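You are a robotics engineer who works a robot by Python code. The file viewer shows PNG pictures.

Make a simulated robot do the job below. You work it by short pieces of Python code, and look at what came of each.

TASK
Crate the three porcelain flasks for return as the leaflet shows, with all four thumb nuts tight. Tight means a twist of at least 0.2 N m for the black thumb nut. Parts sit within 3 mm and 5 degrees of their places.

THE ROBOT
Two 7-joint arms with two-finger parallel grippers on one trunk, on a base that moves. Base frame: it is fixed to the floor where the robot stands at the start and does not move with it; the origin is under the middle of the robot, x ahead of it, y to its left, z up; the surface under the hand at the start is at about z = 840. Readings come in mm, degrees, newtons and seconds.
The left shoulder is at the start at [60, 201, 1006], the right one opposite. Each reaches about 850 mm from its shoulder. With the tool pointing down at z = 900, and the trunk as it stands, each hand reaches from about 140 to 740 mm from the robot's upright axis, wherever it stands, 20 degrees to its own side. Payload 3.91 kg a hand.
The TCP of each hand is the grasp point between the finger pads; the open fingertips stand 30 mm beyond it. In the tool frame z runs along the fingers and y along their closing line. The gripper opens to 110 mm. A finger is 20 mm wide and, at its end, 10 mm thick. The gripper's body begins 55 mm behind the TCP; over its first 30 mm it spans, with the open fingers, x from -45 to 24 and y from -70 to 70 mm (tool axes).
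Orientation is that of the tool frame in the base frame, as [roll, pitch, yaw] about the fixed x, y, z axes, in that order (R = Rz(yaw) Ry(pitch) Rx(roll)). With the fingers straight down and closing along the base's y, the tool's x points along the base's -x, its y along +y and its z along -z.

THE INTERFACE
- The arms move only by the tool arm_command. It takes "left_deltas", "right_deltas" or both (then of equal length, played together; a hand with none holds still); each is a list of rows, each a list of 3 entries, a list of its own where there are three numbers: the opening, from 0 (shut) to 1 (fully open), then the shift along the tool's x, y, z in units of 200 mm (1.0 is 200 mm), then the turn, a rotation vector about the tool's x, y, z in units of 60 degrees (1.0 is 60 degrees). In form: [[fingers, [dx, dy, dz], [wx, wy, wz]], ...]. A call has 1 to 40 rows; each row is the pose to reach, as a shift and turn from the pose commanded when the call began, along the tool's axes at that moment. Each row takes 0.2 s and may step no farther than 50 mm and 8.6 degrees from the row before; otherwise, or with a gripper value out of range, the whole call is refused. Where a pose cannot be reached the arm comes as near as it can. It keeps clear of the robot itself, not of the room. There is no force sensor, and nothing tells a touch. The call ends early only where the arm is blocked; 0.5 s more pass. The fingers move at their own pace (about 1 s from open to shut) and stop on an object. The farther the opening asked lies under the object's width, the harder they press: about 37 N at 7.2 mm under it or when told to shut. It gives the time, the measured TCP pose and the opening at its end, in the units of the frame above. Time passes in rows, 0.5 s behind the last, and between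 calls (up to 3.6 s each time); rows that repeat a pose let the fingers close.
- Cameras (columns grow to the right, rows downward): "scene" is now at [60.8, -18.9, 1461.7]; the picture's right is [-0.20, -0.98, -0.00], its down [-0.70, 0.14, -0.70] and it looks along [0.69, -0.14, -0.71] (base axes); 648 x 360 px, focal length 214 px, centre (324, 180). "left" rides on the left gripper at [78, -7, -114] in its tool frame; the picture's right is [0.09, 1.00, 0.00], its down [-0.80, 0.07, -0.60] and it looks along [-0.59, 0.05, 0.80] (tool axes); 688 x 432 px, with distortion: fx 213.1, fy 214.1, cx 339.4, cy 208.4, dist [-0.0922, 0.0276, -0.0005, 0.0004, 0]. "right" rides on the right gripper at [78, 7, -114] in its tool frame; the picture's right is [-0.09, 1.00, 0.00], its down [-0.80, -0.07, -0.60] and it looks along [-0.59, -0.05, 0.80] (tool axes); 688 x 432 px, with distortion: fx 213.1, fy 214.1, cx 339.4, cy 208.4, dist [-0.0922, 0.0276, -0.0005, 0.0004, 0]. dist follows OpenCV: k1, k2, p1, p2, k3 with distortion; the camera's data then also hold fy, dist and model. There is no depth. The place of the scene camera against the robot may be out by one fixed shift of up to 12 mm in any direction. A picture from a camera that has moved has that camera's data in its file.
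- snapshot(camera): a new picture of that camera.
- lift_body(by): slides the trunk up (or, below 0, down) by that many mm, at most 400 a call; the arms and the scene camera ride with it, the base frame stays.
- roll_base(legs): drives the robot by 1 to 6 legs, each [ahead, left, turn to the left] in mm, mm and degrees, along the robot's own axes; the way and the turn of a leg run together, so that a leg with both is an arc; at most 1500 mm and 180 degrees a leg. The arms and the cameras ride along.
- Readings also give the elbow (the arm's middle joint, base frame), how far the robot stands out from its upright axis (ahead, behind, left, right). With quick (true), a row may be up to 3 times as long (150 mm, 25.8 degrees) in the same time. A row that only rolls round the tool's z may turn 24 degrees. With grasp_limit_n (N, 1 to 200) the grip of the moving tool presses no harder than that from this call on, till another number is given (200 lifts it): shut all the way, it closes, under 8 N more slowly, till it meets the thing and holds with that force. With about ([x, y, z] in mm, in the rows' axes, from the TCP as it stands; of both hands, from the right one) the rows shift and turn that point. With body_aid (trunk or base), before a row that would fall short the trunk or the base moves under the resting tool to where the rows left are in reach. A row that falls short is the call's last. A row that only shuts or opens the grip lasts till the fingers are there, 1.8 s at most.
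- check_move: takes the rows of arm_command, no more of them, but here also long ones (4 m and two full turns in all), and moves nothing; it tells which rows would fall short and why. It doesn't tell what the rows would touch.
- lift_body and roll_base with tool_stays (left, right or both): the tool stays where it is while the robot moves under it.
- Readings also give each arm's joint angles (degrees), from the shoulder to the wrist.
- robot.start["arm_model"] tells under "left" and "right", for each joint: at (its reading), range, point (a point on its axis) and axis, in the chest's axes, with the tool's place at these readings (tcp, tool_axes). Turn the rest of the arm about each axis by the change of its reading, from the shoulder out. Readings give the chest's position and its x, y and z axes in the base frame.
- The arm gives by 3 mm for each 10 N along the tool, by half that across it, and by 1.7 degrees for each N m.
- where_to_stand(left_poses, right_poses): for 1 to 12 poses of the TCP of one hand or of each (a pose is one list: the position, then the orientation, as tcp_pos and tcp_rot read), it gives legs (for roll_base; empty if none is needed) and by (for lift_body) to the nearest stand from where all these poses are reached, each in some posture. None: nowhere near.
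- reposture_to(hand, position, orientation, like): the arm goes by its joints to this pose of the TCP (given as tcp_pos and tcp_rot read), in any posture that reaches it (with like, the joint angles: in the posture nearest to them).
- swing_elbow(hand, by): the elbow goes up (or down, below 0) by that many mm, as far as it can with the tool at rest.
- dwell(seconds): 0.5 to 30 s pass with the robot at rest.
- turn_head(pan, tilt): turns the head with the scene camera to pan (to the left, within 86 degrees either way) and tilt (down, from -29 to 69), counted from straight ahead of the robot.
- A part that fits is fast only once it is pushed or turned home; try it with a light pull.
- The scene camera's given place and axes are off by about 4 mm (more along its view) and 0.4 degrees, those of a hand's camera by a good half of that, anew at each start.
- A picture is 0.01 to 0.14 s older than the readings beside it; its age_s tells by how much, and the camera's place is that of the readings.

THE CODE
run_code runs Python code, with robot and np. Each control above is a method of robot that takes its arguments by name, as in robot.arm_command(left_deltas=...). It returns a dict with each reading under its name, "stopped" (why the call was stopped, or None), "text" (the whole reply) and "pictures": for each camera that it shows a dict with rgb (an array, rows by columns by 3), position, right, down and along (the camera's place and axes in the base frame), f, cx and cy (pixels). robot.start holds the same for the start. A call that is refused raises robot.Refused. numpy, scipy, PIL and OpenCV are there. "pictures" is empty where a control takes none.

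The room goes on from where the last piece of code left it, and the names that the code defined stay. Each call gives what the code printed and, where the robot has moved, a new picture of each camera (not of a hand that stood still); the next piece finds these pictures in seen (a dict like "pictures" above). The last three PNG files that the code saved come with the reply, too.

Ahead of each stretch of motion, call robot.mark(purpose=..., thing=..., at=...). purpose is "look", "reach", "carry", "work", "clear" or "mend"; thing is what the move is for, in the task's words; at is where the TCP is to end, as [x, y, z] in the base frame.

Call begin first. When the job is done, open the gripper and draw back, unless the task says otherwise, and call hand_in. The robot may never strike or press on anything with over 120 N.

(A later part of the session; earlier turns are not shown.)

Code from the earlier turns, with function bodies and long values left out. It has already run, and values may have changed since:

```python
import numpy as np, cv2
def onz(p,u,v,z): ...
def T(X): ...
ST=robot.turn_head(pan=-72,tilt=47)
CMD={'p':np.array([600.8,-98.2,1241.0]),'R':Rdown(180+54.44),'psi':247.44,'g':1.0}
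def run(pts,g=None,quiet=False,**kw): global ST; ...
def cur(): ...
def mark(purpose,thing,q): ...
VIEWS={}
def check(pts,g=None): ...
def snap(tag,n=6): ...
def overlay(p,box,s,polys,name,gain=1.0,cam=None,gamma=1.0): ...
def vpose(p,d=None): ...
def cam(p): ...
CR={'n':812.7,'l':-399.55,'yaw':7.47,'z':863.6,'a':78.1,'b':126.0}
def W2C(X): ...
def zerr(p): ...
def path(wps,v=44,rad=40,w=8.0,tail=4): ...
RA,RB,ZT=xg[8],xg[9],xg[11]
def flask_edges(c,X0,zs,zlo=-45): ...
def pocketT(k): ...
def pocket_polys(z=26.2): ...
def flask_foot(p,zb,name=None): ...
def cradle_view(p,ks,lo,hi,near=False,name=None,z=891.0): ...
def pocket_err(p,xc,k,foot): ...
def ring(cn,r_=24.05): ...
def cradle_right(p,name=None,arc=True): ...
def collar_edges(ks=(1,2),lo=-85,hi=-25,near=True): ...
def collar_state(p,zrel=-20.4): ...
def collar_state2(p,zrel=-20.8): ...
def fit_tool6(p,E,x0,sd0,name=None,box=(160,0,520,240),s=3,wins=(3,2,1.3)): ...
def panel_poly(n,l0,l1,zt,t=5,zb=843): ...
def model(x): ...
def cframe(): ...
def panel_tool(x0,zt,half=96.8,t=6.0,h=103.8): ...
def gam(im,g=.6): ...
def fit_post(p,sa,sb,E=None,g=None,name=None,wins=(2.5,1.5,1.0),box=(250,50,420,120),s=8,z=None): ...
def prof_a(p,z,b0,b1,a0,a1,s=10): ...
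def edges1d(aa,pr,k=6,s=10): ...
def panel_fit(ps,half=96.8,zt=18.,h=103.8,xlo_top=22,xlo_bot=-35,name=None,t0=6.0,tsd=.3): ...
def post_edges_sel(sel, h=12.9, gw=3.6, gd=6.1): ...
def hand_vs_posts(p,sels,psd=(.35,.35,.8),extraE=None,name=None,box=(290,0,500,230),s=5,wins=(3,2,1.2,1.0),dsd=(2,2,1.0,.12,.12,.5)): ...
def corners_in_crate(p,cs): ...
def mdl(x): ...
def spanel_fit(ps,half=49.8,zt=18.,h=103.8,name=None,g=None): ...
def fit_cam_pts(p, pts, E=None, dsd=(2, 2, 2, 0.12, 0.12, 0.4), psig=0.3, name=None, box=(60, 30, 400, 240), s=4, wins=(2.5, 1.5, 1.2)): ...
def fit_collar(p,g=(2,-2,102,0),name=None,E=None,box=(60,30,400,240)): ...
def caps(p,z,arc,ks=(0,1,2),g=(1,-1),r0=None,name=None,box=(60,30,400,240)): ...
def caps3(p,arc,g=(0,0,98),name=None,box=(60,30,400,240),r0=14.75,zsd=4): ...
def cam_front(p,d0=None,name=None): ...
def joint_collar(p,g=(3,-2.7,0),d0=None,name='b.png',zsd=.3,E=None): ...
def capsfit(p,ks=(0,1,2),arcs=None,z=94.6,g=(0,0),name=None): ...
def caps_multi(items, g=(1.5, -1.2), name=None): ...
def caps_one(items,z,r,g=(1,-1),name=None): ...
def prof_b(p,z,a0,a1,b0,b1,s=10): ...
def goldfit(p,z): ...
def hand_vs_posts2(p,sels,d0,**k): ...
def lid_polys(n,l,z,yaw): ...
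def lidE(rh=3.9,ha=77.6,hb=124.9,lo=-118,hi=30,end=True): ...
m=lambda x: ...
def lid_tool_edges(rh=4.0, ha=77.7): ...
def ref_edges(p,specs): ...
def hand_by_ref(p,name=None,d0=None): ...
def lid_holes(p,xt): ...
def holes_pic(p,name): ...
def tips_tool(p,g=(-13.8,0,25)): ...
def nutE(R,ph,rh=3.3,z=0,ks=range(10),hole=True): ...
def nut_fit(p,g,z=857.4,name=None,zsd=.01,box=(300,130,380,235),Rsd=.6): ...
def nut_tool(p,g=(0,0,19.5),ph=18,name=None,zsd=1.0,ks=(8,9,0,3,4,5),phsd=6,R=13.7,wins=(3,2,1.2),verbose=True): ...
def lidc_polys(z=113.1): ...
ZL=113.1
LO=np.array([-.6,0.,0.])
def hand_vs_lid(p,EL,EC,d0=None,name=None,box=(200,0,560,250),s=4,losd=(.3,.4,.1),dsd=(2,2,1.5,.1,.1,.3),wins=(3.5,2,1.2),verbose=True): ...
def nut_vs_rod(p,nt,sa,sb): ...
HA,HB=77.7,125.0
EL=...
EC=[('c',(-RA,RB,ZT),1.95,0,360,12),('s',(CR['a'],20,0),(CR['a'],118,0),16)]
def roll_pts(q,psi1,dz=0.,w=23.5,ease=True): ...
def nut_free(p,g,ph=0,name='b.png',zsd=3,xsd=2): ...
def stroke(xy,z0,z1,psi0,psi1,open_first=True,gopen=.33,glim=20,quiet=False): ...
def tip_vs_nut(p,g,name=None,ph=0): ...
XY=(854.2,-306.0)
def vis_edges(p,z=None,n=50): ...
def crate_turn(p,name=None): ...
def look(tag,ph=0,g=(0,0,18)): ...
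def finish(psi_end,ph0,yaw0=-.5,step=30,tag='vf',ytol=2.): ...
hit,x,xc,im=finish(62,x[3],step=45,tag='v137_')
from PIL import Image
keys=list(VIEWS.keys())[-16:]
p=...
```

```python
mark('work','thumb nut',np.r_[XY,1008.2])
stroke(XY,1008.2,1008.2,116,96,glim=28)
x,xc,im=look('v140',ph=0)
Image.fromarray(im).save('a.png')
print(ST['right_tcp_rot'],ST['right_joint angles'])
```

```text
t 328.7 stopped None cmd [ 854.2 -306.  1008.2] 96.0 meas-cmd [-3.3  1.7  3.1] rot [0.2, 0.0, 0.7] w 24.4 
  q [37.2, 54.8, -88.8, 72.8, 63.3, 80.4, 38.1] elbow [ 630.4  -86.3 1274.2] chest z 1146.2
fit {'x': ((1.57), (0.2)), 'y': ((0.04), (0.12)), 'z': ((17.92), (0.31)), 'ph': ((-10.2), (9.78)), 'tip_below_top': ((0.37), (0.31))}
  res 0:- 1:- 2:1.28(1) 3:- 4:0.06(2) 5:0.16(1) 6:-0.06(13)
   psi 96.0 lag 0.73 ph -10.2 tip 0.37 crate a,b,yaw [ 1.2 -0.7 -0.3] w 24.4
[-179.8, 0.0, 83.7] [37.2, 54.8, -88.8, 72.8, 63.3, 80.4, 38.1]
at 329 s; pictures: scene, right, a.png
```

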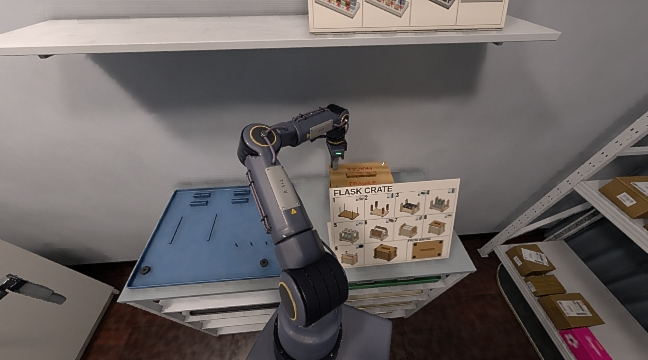

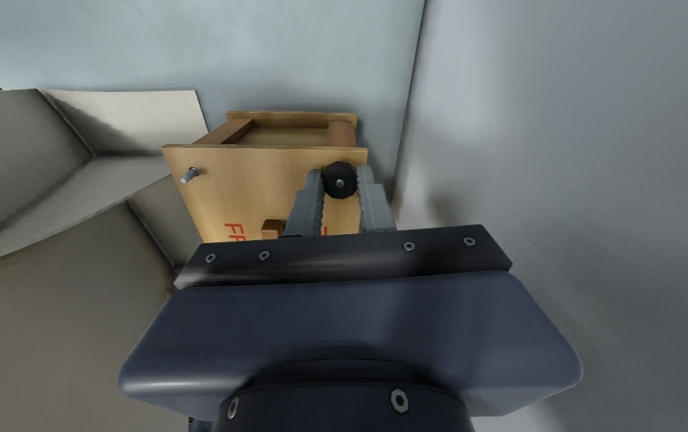

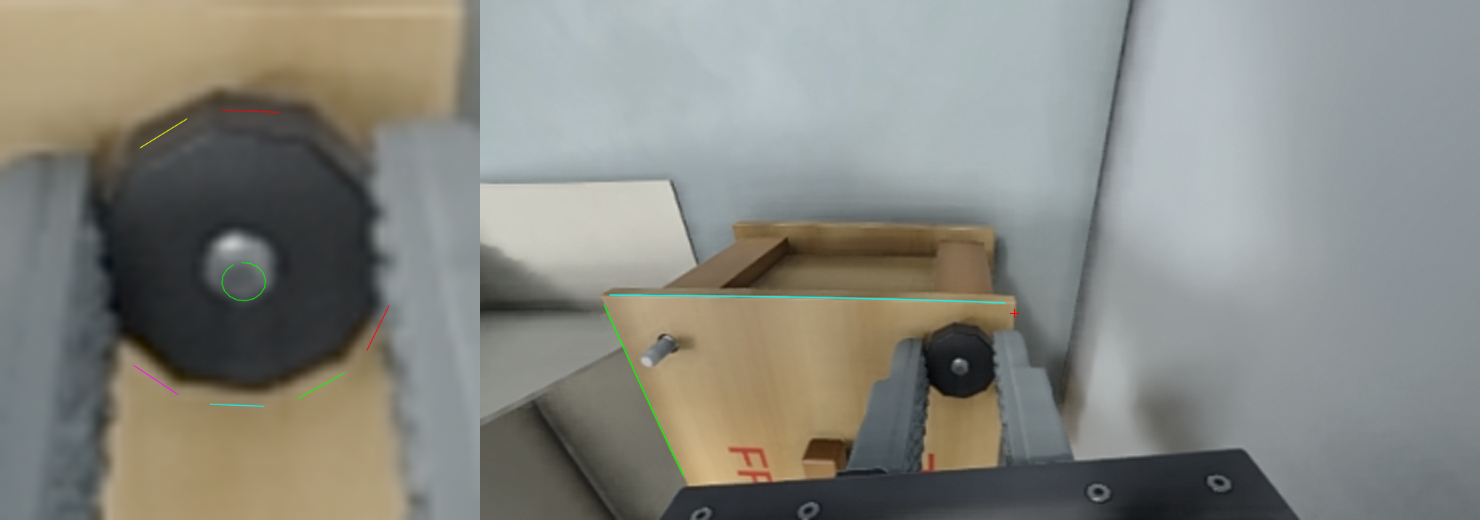

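```python
print(CR, HA,HB,ZL)
print('EL',EL);print('EC',EC)
x=nut_tool(VIEWS['v140'],(4,0,18),ph=-12,ks=(8,9,0,1,3,4,5,6),name='a.png',zsd=.3)
```

```text
{'n': np.float64(790.739847769086), 'l': np.float64(-406.5679488733121), 'yaw': np.float64(-0.1783423743799941), 'z': np.float64(865.0439364658012), 'a': np.float64(77.59558312083848), 'b': np.float64(124.87767065443899)} 77.7 125.0 113.1
EL [('s', (77.7, 25, 0), (77.7, 108, 0), 30), ('s', (-77.7, -10, 0), (-77.7, 120, 0), 30), ('s', (-72, 125.0, 0), (-5, 125.0, 0), 20), ('c', (np.float64(57.922713003257385), np.float64(105.23027180241594), 0), 4, 255, 340, 8)]
EC [('c', (np.float64(-57.922713003257385), np.float64(105.23027180241594), np.float64(128.29082882924598)), 1.95, 0, 360, 12), ('s', (np.float64(77.59558312083848), 20, 0), (np.float64(77.59558312083848), 118, 0), 16)]
fit {'x': ((2.8), (0.25)), 'y': ((0.02), (0.06)), 'z': ((18.62), (0.41)), 'ph': ((-5.7), (1.44))}
  res 0:0.33(5) 1:-0.36(4) 2:0.06(5) 3:0.08(5) 4:-0.09(5) 5:-0.03(5) 6:0.06(5) 7:-0.04(5) 8:-0.38(15)
at 329 s; pictures: a.png
```

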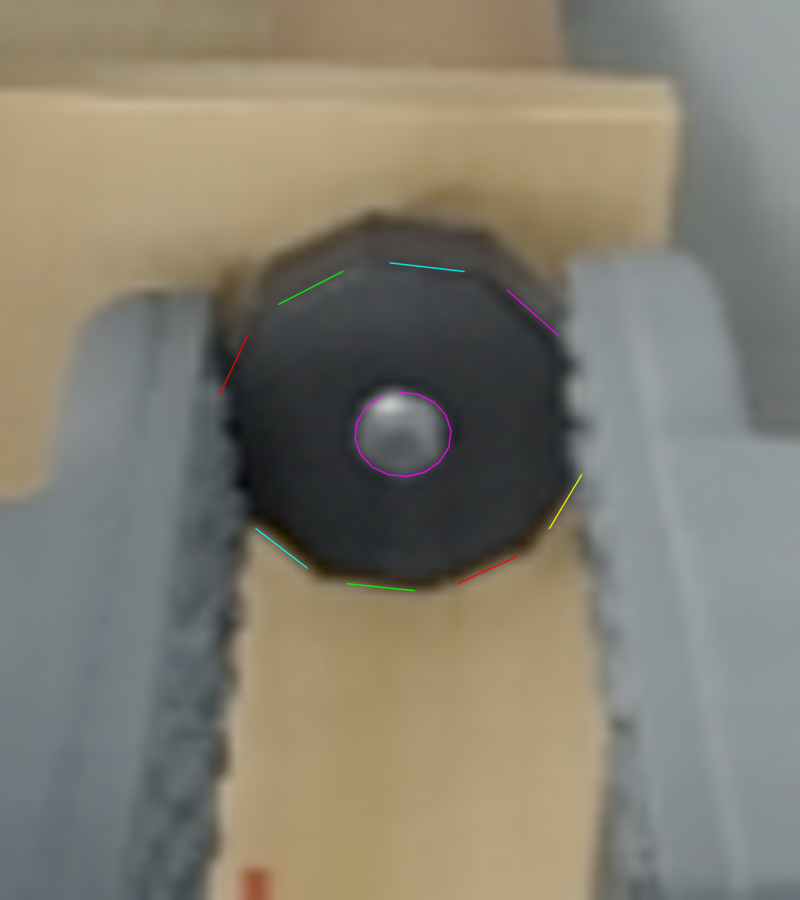

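```python
q=cur()
N3=np.array([841.3,33.5])
hov=np.array([N3[0]+3.9,N3[1]-3.2,905,189])
pts=path([(q[0],q[1],1052,q[3]),(848,-170,1045,135),(hov[0],hov[1],960,186),hov],rad=[18,60,45],w=8.3)
print(np.round(pts,1));print(check(pts,.38))
```

```text
[[ 854.2 -306.  1029.7   96. ]
 [ 853.3 -285.6 1050.9  101.9]
 [ 852.  -257.3 1049.5  110. ]
 [ 850.7 -229.  1048.   118.1]
 [ 849.5 -200.3 1045.3  126.2]
 [ 848.5 -170.8 1039.8  134.3]
 [ 847.7 -140.5 1031.3  142.4]
 [ 847.1 -109.  1019.1  150.5]
 [ 846.7  -77.1 1005.6  158.6]
 [ 846.3  -45.3  992.1  166.8]
 [ 845.8  -13.4  978.6  174.9]
 [ 845.4   17.3  960.2  183. ]
 [ 845.2   30.2  934.9  187.4]
 [ 845.2   30.3  916.8  188.4]
 [ 845.2   30.3  907.8  188.8]
 [ 845.2   30.3  905.   189. ]]
every row is in reach
at 329 s; pictures: scene
```

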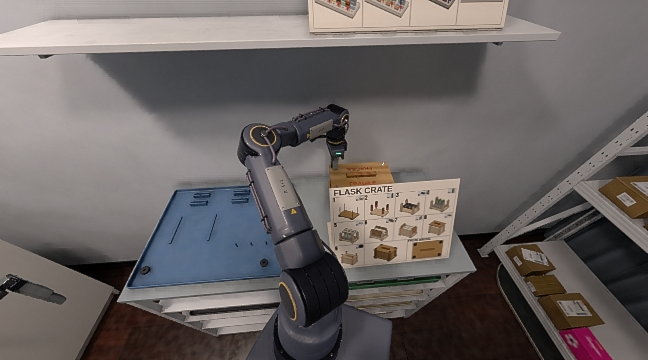

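```python
mark('clear','thumb nut',np.r_[q[:2],1030])
run([q,pts[0]],g=[.38,.38],grasp_limit_n=20,quiet=True)
mark('reach','thumb nut',hov)
pts=path([(q[0],q[1],1052,q[3]),(848,-170,1045,135),(hov[0],hov[1],960,186),hov],rad=[10,60,45],w=8.3)
run(pts,g=.38)
p=snap('v141',8);x=nut_fit(p,N3,name='a.png')
print(T(vpose(p)[0]), T(vpose(p)[0])-cur()[:3])
```

```text
t 334.3 stopped None cmd [845.2  30.3 905. ] 189.0 meas-cmd [-5.7  3.5  2.9] rot [0.2, 0.0, 0.0] w 41.0 
  q [10.8, 69.7, -74.9, 64.3, 58.3, 67.0, -11.7] elbow [ 547.4   44.  1234.6] chest z 1146.2
nut n,l,z,R,vertex angle,rh [840.09, 33.53, 857.4, 13.98, 8.95, 3.38] rms 0.18 grip at psi [224.9 260.9 296.9]
[839.6  33.9 907.8] [-5.6  3.6  2.8]
at 334 s; pictures: scene, right, a.png
```

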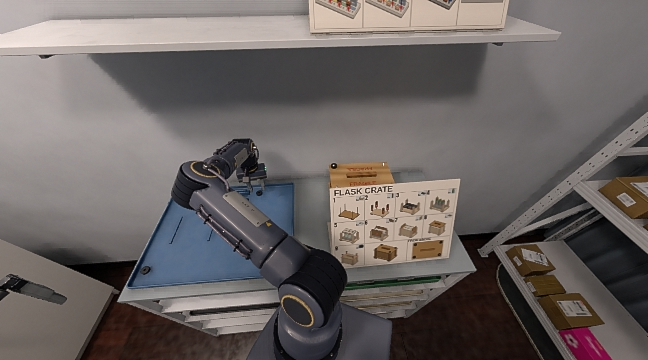

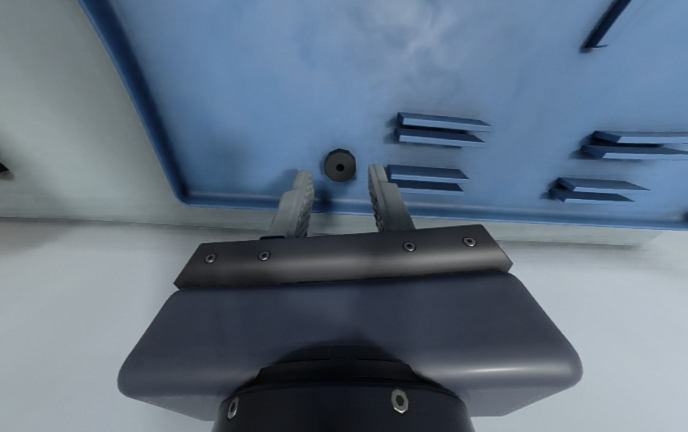

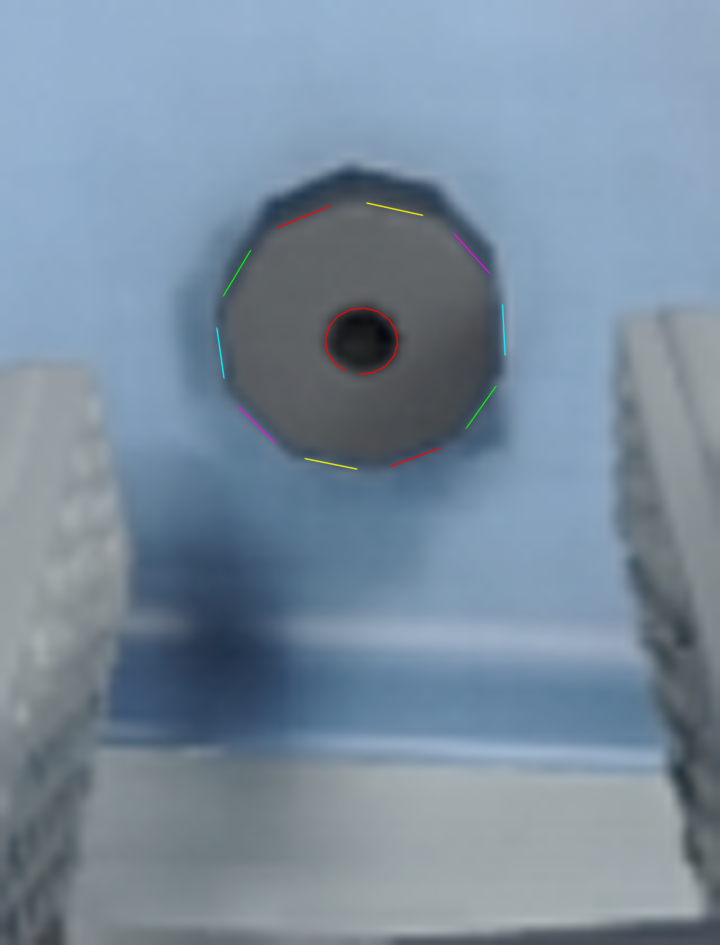

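```python
c=cam(p)
overlay(c,(320,100,440,210),9,[],'a.png',gamma=.7)
for uv in [(388,173),(395,187),(386,166),(386,181)]:
    print(uv,[np.round(T(onz(c,*uv,z)),1).tolist() for z in (843,855,865)])
```

```text
(388, 173) [[849.4, 79.3, 843.0], [843.5, 75.9, 855.0], [838.6, 73.0, 865.0]]
(395, 187) [[863.8, 89.2, 843.0], [856.9, 85.1, 855.0], [851.2, 81.7, 865.0]]
(386, 166) [[842.5, 76.1, 843.0], [837.1, 72.9, 855.0], [832.6, 70.2, 865.0]]
(386, 181) [[857.9, 79.1, 843.0], [851.4, 75.7, 855.0], [846.0, 72.8, 865.0]]
at 334 s; pictures: a.png
```

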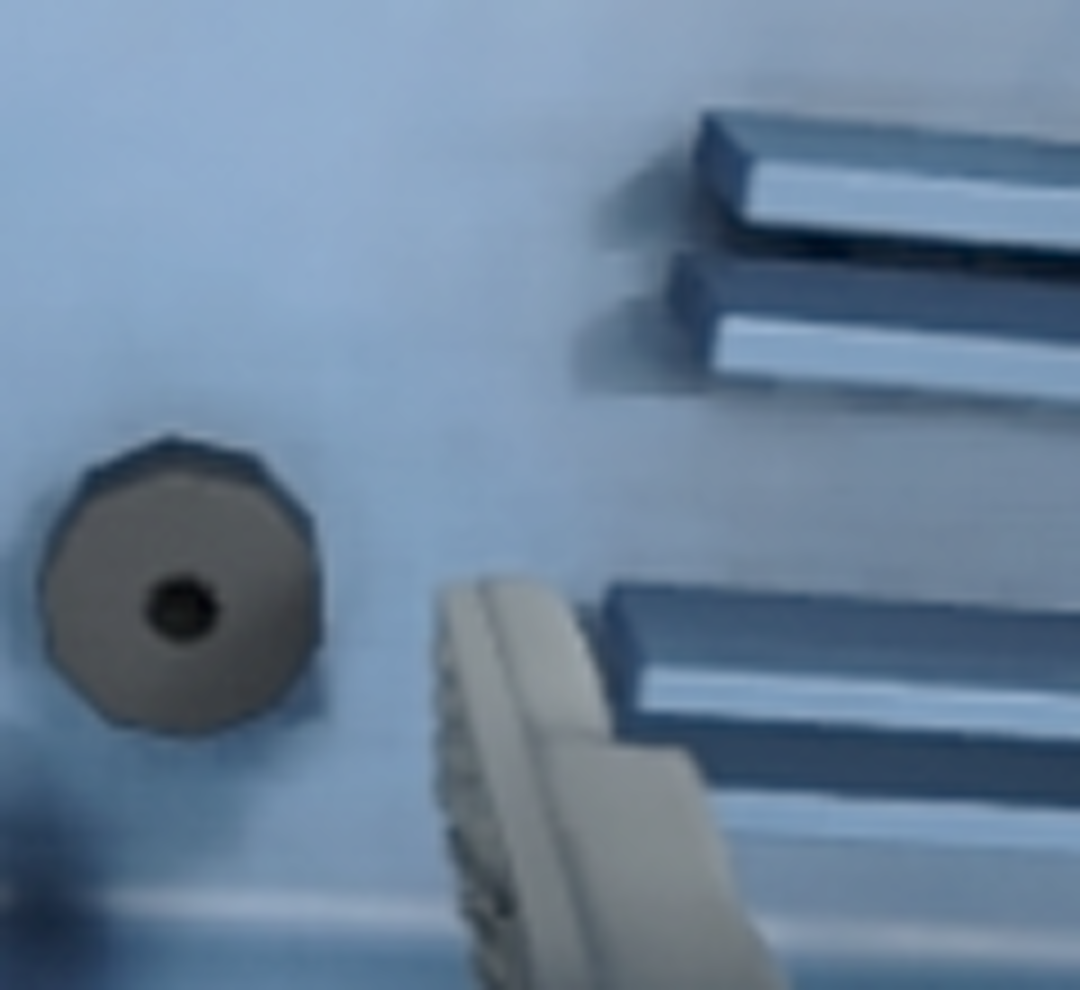

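```python
g2=np.array([845.7,30.0,873.9,189])
mark('reach','thumb nut',g2)
pts=path([g2],v=20,tail=2)
run(pts+[g2],g=[.38]*len(pts)+[0.],grasp_limit_n=20)
p=snap('v142',8);NT=nut_tool(p,(0,0,18),ph=0,ks=(8,9,0,1,4,5),name='a.png',zsd=.5)
print(T(vpose(p)[0]))
```

```text
t 336.7 stopped None cmd [845.7  30.  873.9] 189.0 meas-cmd [-4.5  3.2  2.1] rot [0.4, 0.1, 0.1] w 25.3 
  q [13.0, 72.3, -72.6, 63.2, 59.2, 63.9, -11.7] elbow [ 557.3   45.7 1217.1] chest z 1146.2
fit {'x': ((0.95), (0.25)), 'y': ((0.0), (0.06)), 'z': ((17.21), (0.43)), 'ph': ((2.55), (1.34))}
  res 0:-0.27(5) 1:0.08(5) 2:0.07(5) 3:-0.04(5) 4:0.07(5) 5:0.09(5) 6:-0.02(16)
[841.4  32.8 875.4]
at 337 s; pictures: scene, right, a.png
```

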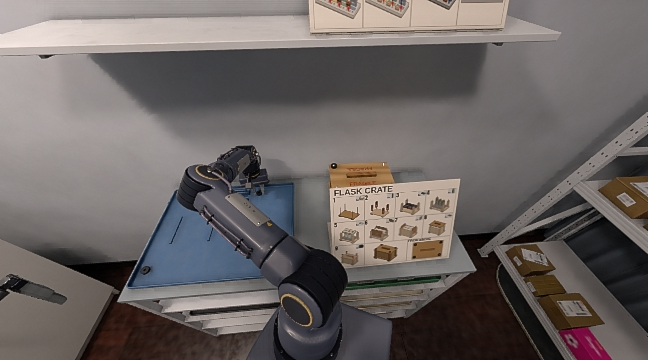

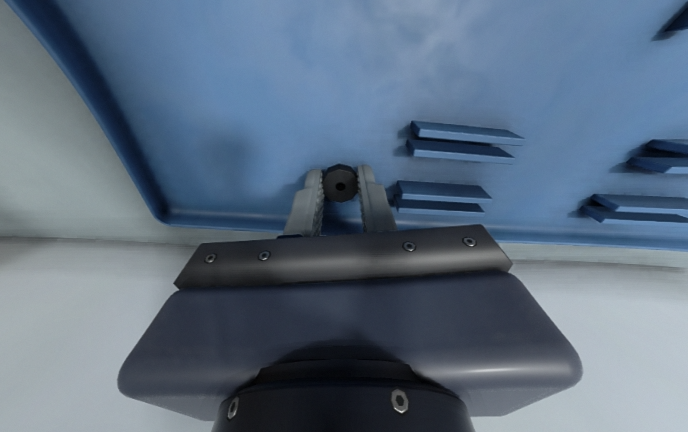

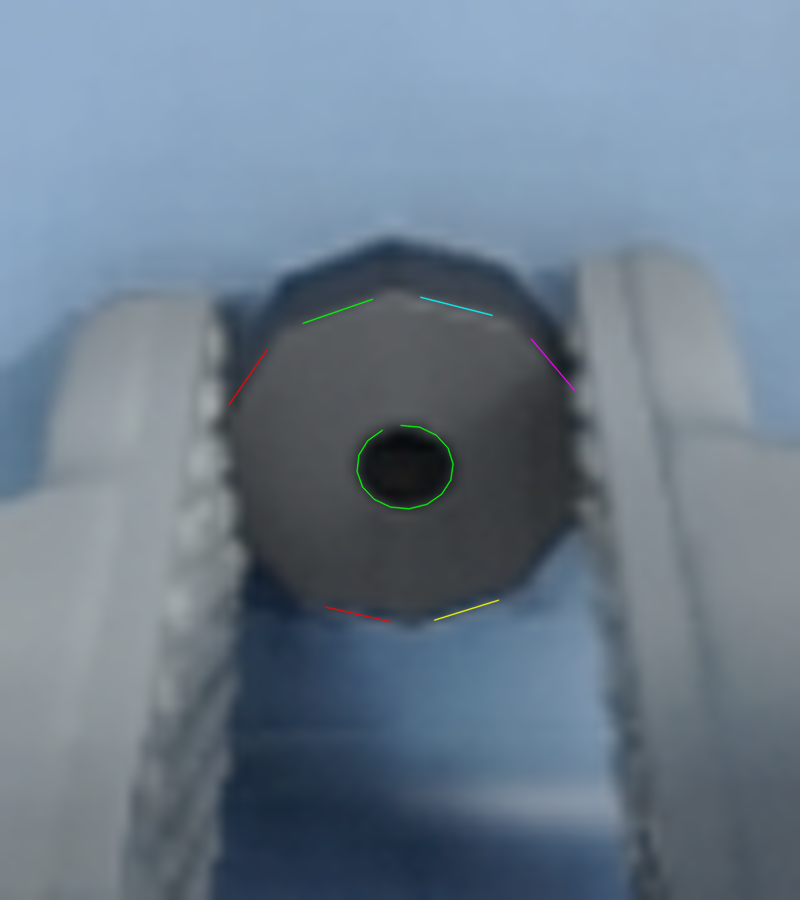

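```python
q=cur()
hov=np.array([853.8,-516.2,1030.5,276])
wps=[(q[0],q[1],935,191),(850,-190,1048,232),(hov[0],hov[1],1052,274),hov]
pts=path(wps,rad=[35,60,18],w=8.3)
print(np.round(pts,1));print(check(pts,0.))
```

```text
[[ 845.7   30.   895.5  189.7]
 [ 845.9   18.7  936.   192.9]
 [ 846.6  -17.3  959.3  199.8]
 [ 847.4  -55.7  979.   207. ]
 [ 848.1  -94.1  998.7  214.1]
 [ 848.9 -132.5 1018.5  221.3]
 [ 849.6 -172.1 1035.6  228.3]
 [ 850.2 -214.  1045.8  234.8]
 [ 850.8 -257.  1048.8  240.6]
 [ 851.3 -300.2 1049.4  246.2]
 [ 851.8 -343.4 1049.9  251.7]
 [ 852.3 -386.6 1050.4  257.3]
 [ 852.8 -429.8 1050.9  262.9]
 [ 853.3 -472.9 1051.5  268.4]
 [ 853.6 -502.5 1051.7  272.3]
 [ 853.8 -516.1 1042.4  274.9]
 [ 853.8 -516.2 1033.3  275.7]
 [ 853.8 -516.2 1030.5  276. ]]
every row is in reach
at 337 s; pictures: scene
```

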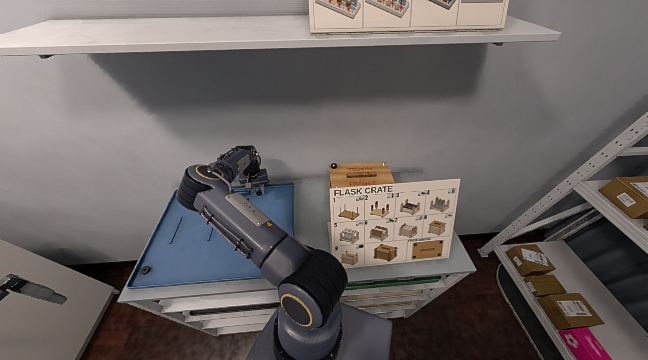

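```python
mark('carry','thumb nut',hov)
run(pts,g=0.)
p=snap('v143',8);NT=nut_tool(p,(0.4,0,18),ph=2,ks=(8,9,0,1,4,5),zsd=.2)
c=cam(p)
overlay(c,(150,40,560,260),3,lidc_polys(),'a.png',gamma=.8)
print(T(vpose(p)[0]))
```

```text
t 340.8 stopped None cmd [ 853.8 -516.2 1030.5] 276.0 meas-cmd [-4.7  0.9  3.1] rot [0.0, -0.2, 0.4] w 25.3 
  q [80.1, 47.0, -55.0, 44.2, 46.2, 83.0, -144.4] elbow [ 641.4 -279.9 1278.8] chest z 1144.9
fit {'x': ((0.08), (0.15)), 'y': ((0.14), (0.07)), 'z': ((18.13), (0.24)), 'ph': ((0.58), (1.47))}
  res 0:-0.09(5) 1:-0.18(5) 2:-0.43(5) 3:0.40(5) 4:-0.19(5) 5:0.05(5) 6:0.23(16)
[ 850.  -514.  1033.5]
at 341 s; pictures: scene, right, a.png
```

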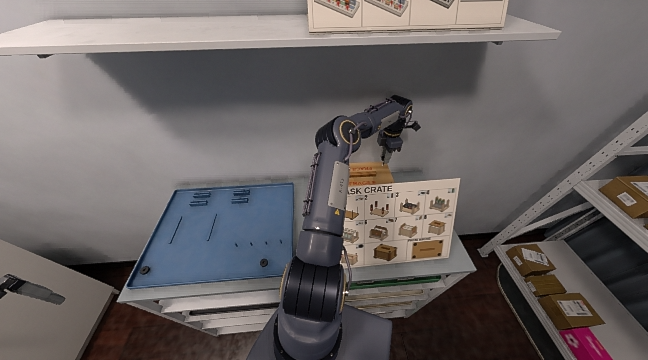

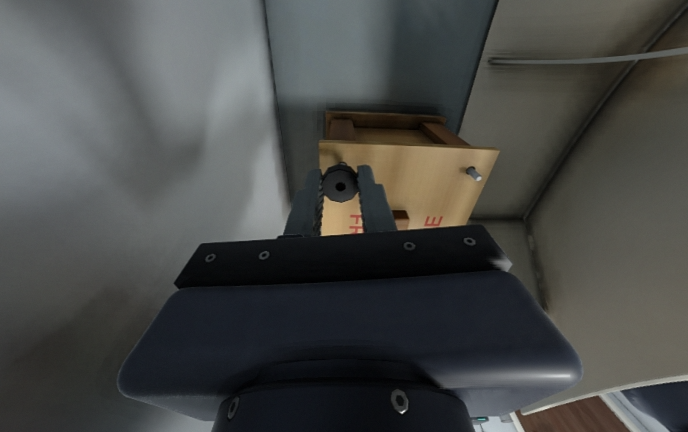

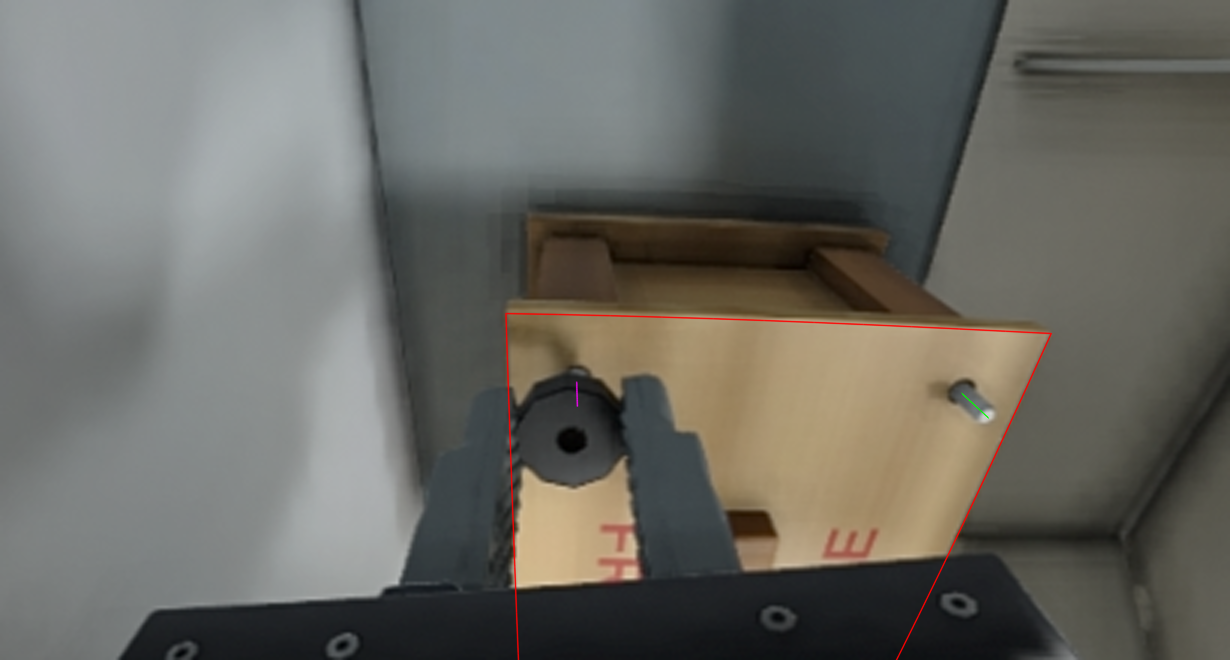

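```python
EL2=[('s',(-72,-125.,0),(72,-125.,0),40),('s',(-77.7,-120,0),(-77.7,-15,0),30),('s',(77.7,-122,0),(77.7,-102,0),10),('c',(RA,-RB,0),4,220,320,8),('c',(-RA,-RB,0),4,250,380,8)]
EC2=[('c',(-RA,-RB,ZT),1.95,0,360,12),('s',(CR['a'],-120,0),(CR['a'],-65,0),12)]
print(LO)
lo=hand_vs_lid(p,EL2,EC2,d0=np.zeros(6),name='a.png',box=(290,90,520,240),s=6)
X=nut_vs_rod(p,NT,1,-1)
```

```text
[-0.6  0.   0. ]
fit {'dx': ((0.04), (0.17)), 'dy': ((0.78), (0.23)), 'dz': ((0.54), (0.15)), 'rx': ((0.0), (0.09)), 'ry': ((0.1), (0.08)), 'rz': ((0.3), (0.1)), 'la': ((-0.47), (0.18)), 'lb': ((-0.27), (0.14)), 'lyaw': ((0.03), (0.09))}
  res 0:-0.00(40) 1:0.04(23) 2:-0.01(10) 3:-0.05(8) 4:-0.20(8) 5:-0.04(12) 6:-0.01(7)
nut bottom - rod tip (a,b,z) [1.32, -1.41, 8.62] tcp-cmd [-4.   3.   3.6]
at 341 s; pictures: a.png
```

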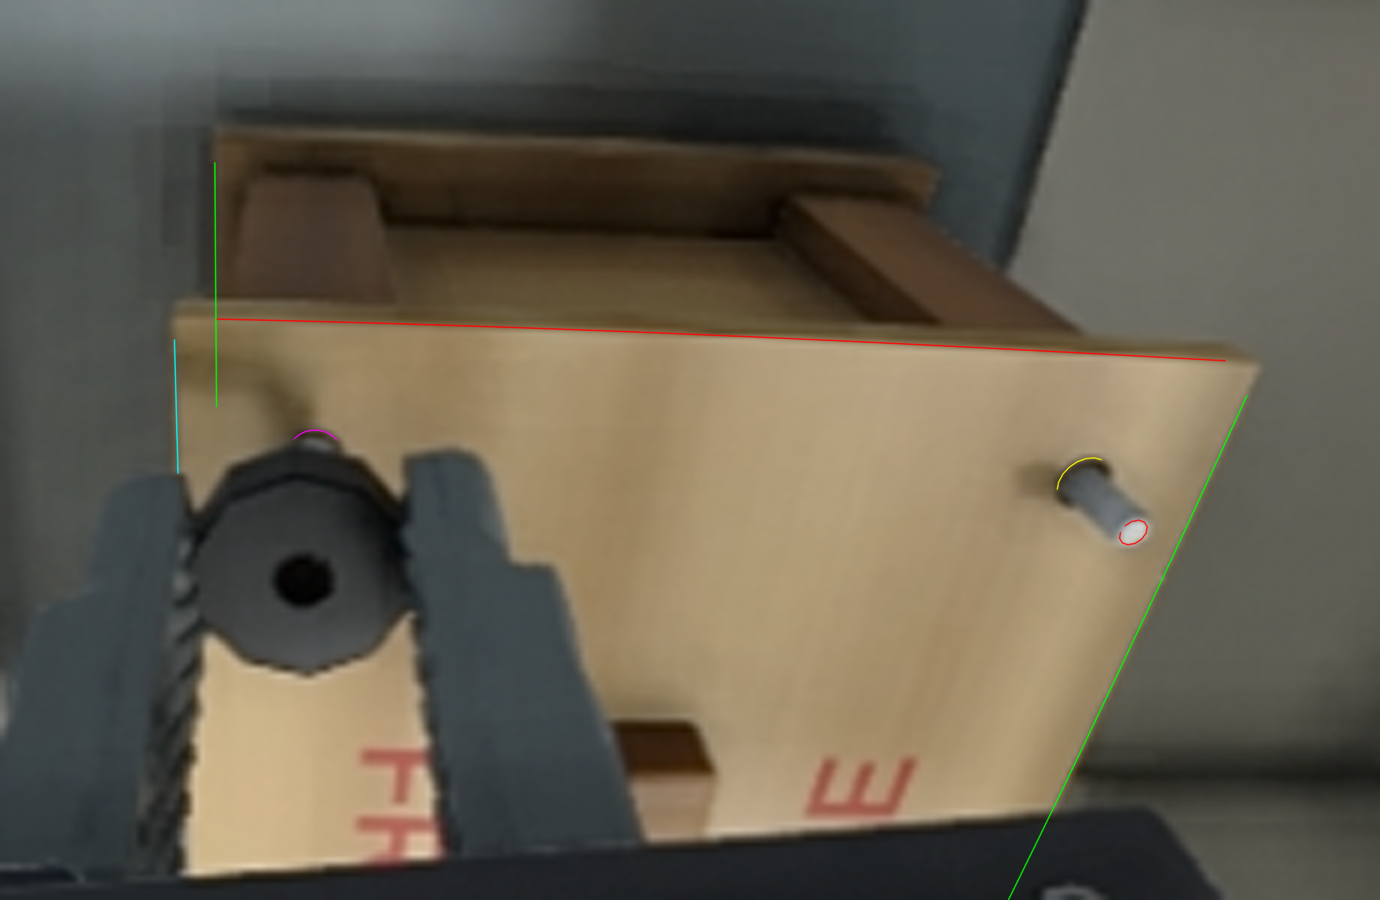

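```python
q1=np.array([852.9,-514.8,1024.0,276])
mark('carry','thumb nut',q1)
run(path([q1],v=6,tail=1),g=0.)
p=snap('v144',8)
lo=hand_vs_lid(p,EL2,EC2,d0=VIEWS['v143']['d'],name='a.png',box=(290,90,520,240),s=6)
X=nut_vs_rod(p,NT,1,-1)
```

```text
t 341.7 stopped None cmd [ 852.9 -514.8 1024. ] 276.0 meas-cmd [-3.8  0.8  3. ] rot [0.0, -0.2, 0.3] w 25.3 
  q [79.5, 47.1, -54.9, 45.4, 46.1, 81.9, -144.7] elbow [ 645.4 -281.  1276.7] chest z 1144.9
fit {'dx': ((0.02), (0.16)), 'dy': ((1.39), (0.22)), 'dz': ((0.2), (0.16)), 'rx': ((-0.07), (0.11)), 'ry': ((0.24), (0.08)), 'rz': ((0.34), (0.1)), 'la': ((-0.53), (0.17)), 'lb': ((-0.15), (0.13)), 'lyaw': ((0.01), (0.08))}
  res 0:0.05(40) 1:0.05(24) 2:0.03(10) 3:-0.26(7) 4:-0.26(8) 5:0.01(12) 6:-0.10(6)
nut bottom - rod tip (a,b,z) [0.82, 0.77, 2.44] tcp-cmd [-3.5  3.8  3.9]
at 342 s; pictures: scene, right, a.png
```

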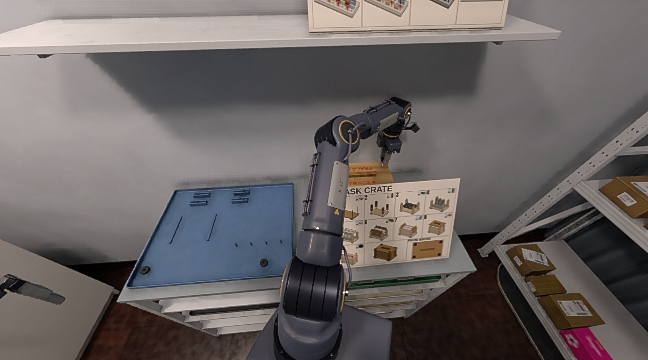

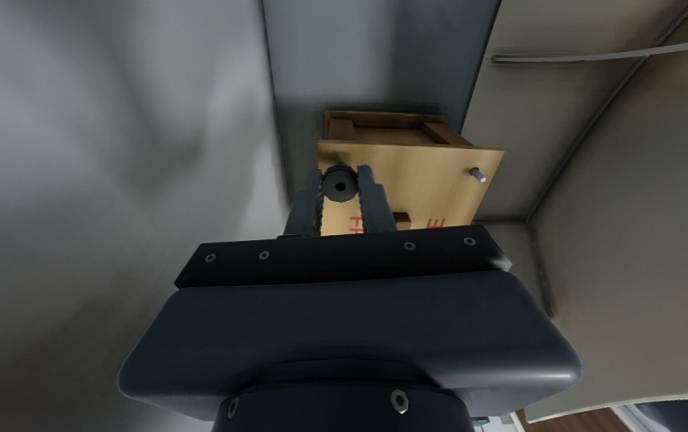

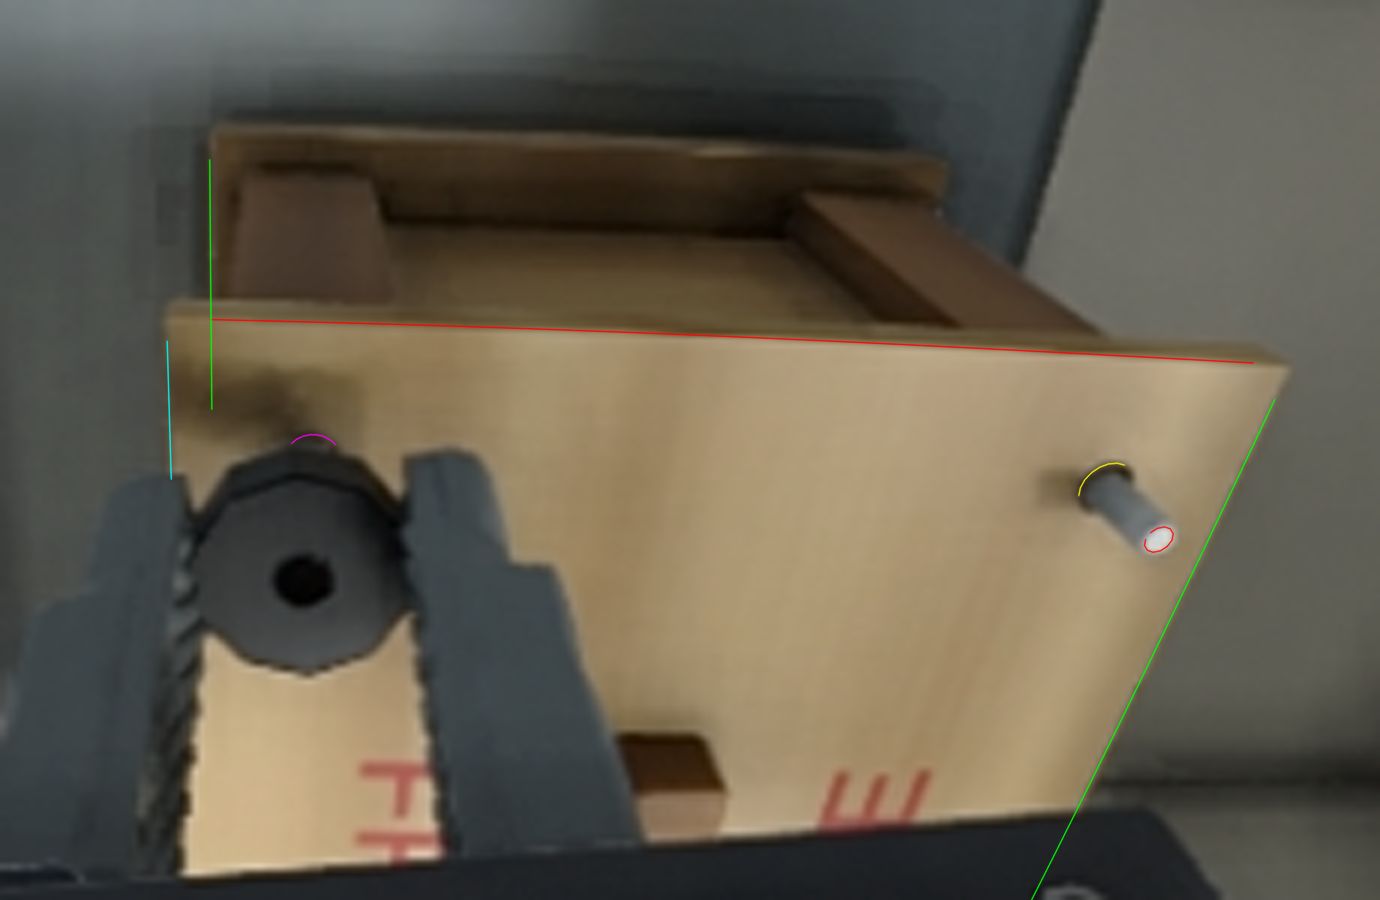

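```python
XY=(852.2,-515.4)
q2=np.array([*XY,1017.0,276])
mark('carry','thumb nut',np.r_[XY,1011])
run([np.r_[XY,1023,276],np.r_[XY,1020.5,276],q2],g=0.)
p=snap('v145',8)
lo=hand_vs_lid(p,EL2[:3]+EL2[4:],EC2,d0=VIEWS['v144']['d'],name='a.png',box=(290,90,520,240),s=6)
NT2=nut_tool(p,NT[:3],ph=1,ks=(8,9,0,1,4,5),zsd=.5)
X=nut_vs_rod(p,NT,1,-1)
```

```text
t 342.7 stopped None cmd [ 852.2 -515.4 1017. ] 276.0 meas-cmd [-3.3  2.3  4.3] rot [-0.1, -0.2, 0.3] w 25.1 
  q [79.5, 47.5, -54.6, 46.2, 46.2, 80.9, -145.0] elbow [ 642.5 -281.8 1277.5] chest z 1144.9
fit {'dx': ((0.45), (0.18)), 'dy': ((2.47), (0.3)), 'dz': ((-3.18), (0.18)), 'rx': ((-0.12), (0.1)), 'ry': ((1.35), (0.1)), 'rz': ((0.54), (0.14)), 'la': ((-0.79), (0.26)), 'lb': ((-0.23), (0.18)), 'lyaw': ((-0.15), (0.14))}
  res 0:-0.01(40) 1:0.04(21) 2:0.15(9) 3:-0.47(8) 4:0.07(12) 5:-0.24(10)
fit {'x': ((-0.1), (0.26)), 'y': ((0.12), (0.08)), 'z': ((18.47), (0.43)), 'ph': ((3.4), (1.62))}
  res 0:-0.07(5) 1:-0.21(5) 2:-0.47(5) 3:0.33(5) 4:-0.12(5) 5:0.03(5) 6:0.25(16)
nut bottom - rod tip (a,b,z) [-0.8, 0.89, -7.71] tcp-cmd [-3.8  4.7  0.7]
at 343 s; pictures: scene, right, a.png
```

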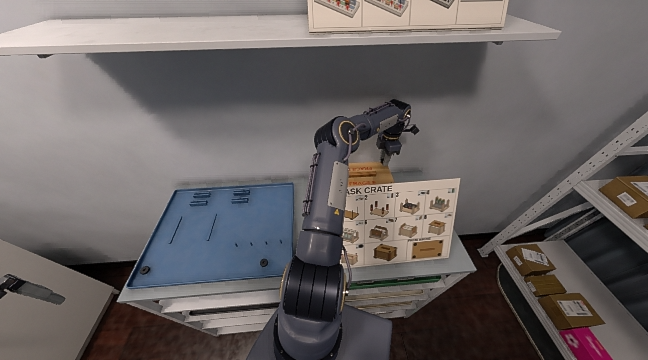

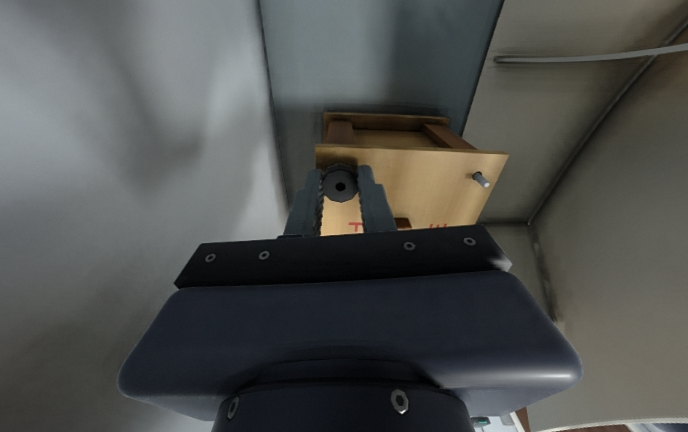

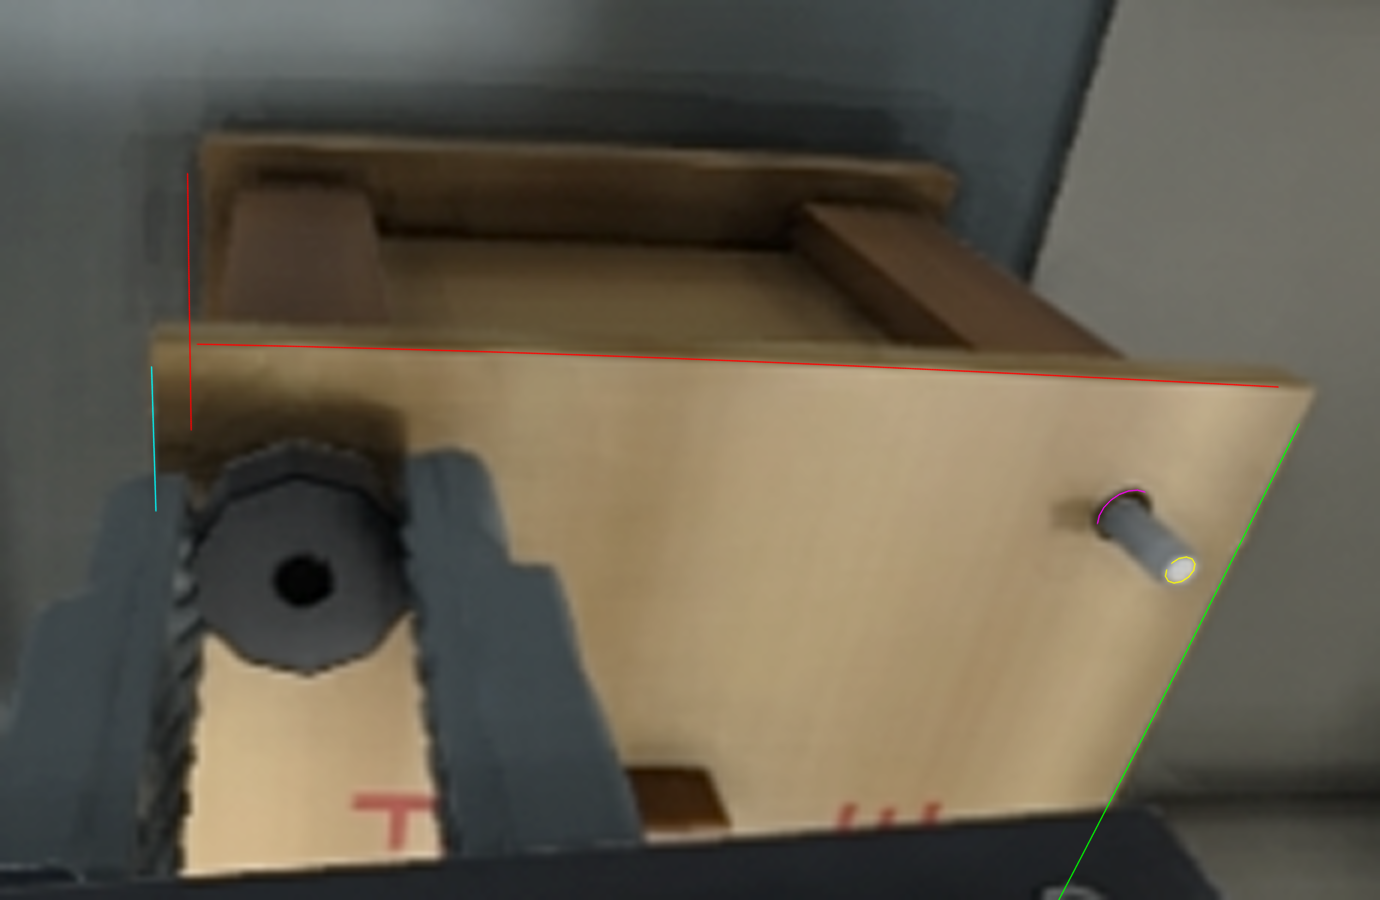

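```python
for tag in ['v143','v144','v145']:
    p=VIEWS[tag]
    lo=hand_vs_lid(p,EL2[:3]+EL2[4:],EC2[:1],d0=np.r_[0,1,0,0,0,.3],dsd=(2,2,1.5,.05,.05,.3))
    p_,R_=vpose(p);print(tag,np.round(W2C(p_+R_@np.array([NT[0],NT[1],NT[2]+14]))-[RA,-RB,ZT],2),'zerr',zerr(p),T(p['cp']))
```

```text
fit {'dx': ((0.02), (0.14)), 'dy': ((0.76), (0.24)), 'dz': ((0.78), (0.16)), 'rx': ((-0.01), (0.05)), 'ry': ((-0.01), (0.05)), 'rz': ((0.3), (0.11)), 'la': ((-0.4), (0.2)), 'lb': ((-0.25), (0.14)), 'lyaw': ((0.06), (0.1))}
  res 0:0.00(40) 1:0.05(23) 2:0.01(10) 3:-0.18(8) 4:-0.05(12)
v143 [ 1.4 -1.4  8.9] zerr 16.54428601127688 [ 853.8 -516.2 1030.5]
fit {'dx': ((-0.07), (0.13)), 'dy': ((1.12), (0.24)), 'dz': ((0.76), (0.16)), 'rx': ((-0.03), (0.06)), 'ry': ((-0.01), (0.05)), 'rz': ((0.25), (0.11)), 'la': ((-0.39), (0.2)), 'lb': ((-0.14), (0.14)), 'lyaw': ((0.05), (0.1))}
  res 0:0.01(40) 1:0.04(24) 2:0.03(10) 3:-0.19(8) 4:-0.01(12)
v144 [0.9 0.5 3. ] zerr 10.700775716368753 [ 852.9 -514.8 1024. ]
fit {'dx': ((0.01), (0.14)), 'dy': ((1.67), (0.24)), 'dz': ((-0.24), (0.16)), 'rx': ((-0.01), (0.05)), 'ry': ((-0.01), (0.05)), 'rz': ((0.29), (0.11)), 'la': ((-0.31), (0.21)), 'lb': ((-0.03), (0.15)), 'lyaw': ((0.05), (0.1))}
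  res 0:0.02(40) 1:0.04(22) 2:-0.00(9) 3:-0.17(8) 4:0.07(12)
v145 [-0.3  0.2 -4.8] zerr 3.92752623370302 [ 852.2 -515.4 1017. ]
at 343 s; pictures: none, as the robot has not moved
```

```python
XY=(852.4,-515.5)
mark('work','thumb nut',np.r_[XY,1008.4])
top=np.r_[XY,1009.2,280]
pts=[np.r_[XY,1013.5,278],np.r_[XY,1010.5,279.5],top]+roll_pts(top,64,dz=-.7)
run(pts,g=0.)
x,xc,im=look('v146',ph=0)
Image.fromarray(im).save('a.png')
```

```text
t 345.8 stopped None cmd [ 852.4 -515.5 1008.5] 64.0 meas-cmd [-5.3  2.4  4.4] rot [0.0, 0.3, -0.1] w 25.0 
  q [75.4, 55.2, -76.4, 46.2, 66.0, 87.5, 62.5] elbow [ 661.1 -263.6 1233.2] chest z 1143.7
fit {'x': ((0.98), (0.23)), 'y': ((-0.19), (0.06)), 'z': ((16.77), (0.38)), 'ph': ((2.81), (1.33)), 'tip_below_top': ((1.13), (0.15))}
  res 0:0.06(5) 1:0.15(5) 2:0.05(5) 3:-0.05(5) 4:-0.02(5) 5:0.12(5) 6:0.05(16)
   psi 64.0 lag -0.1 ph 2.8 tip 1.13 crate a,b,yaw [ 0.  -0.6 -0.7] w 25.0
at 346 s; pictures: scene, right, a.png
```

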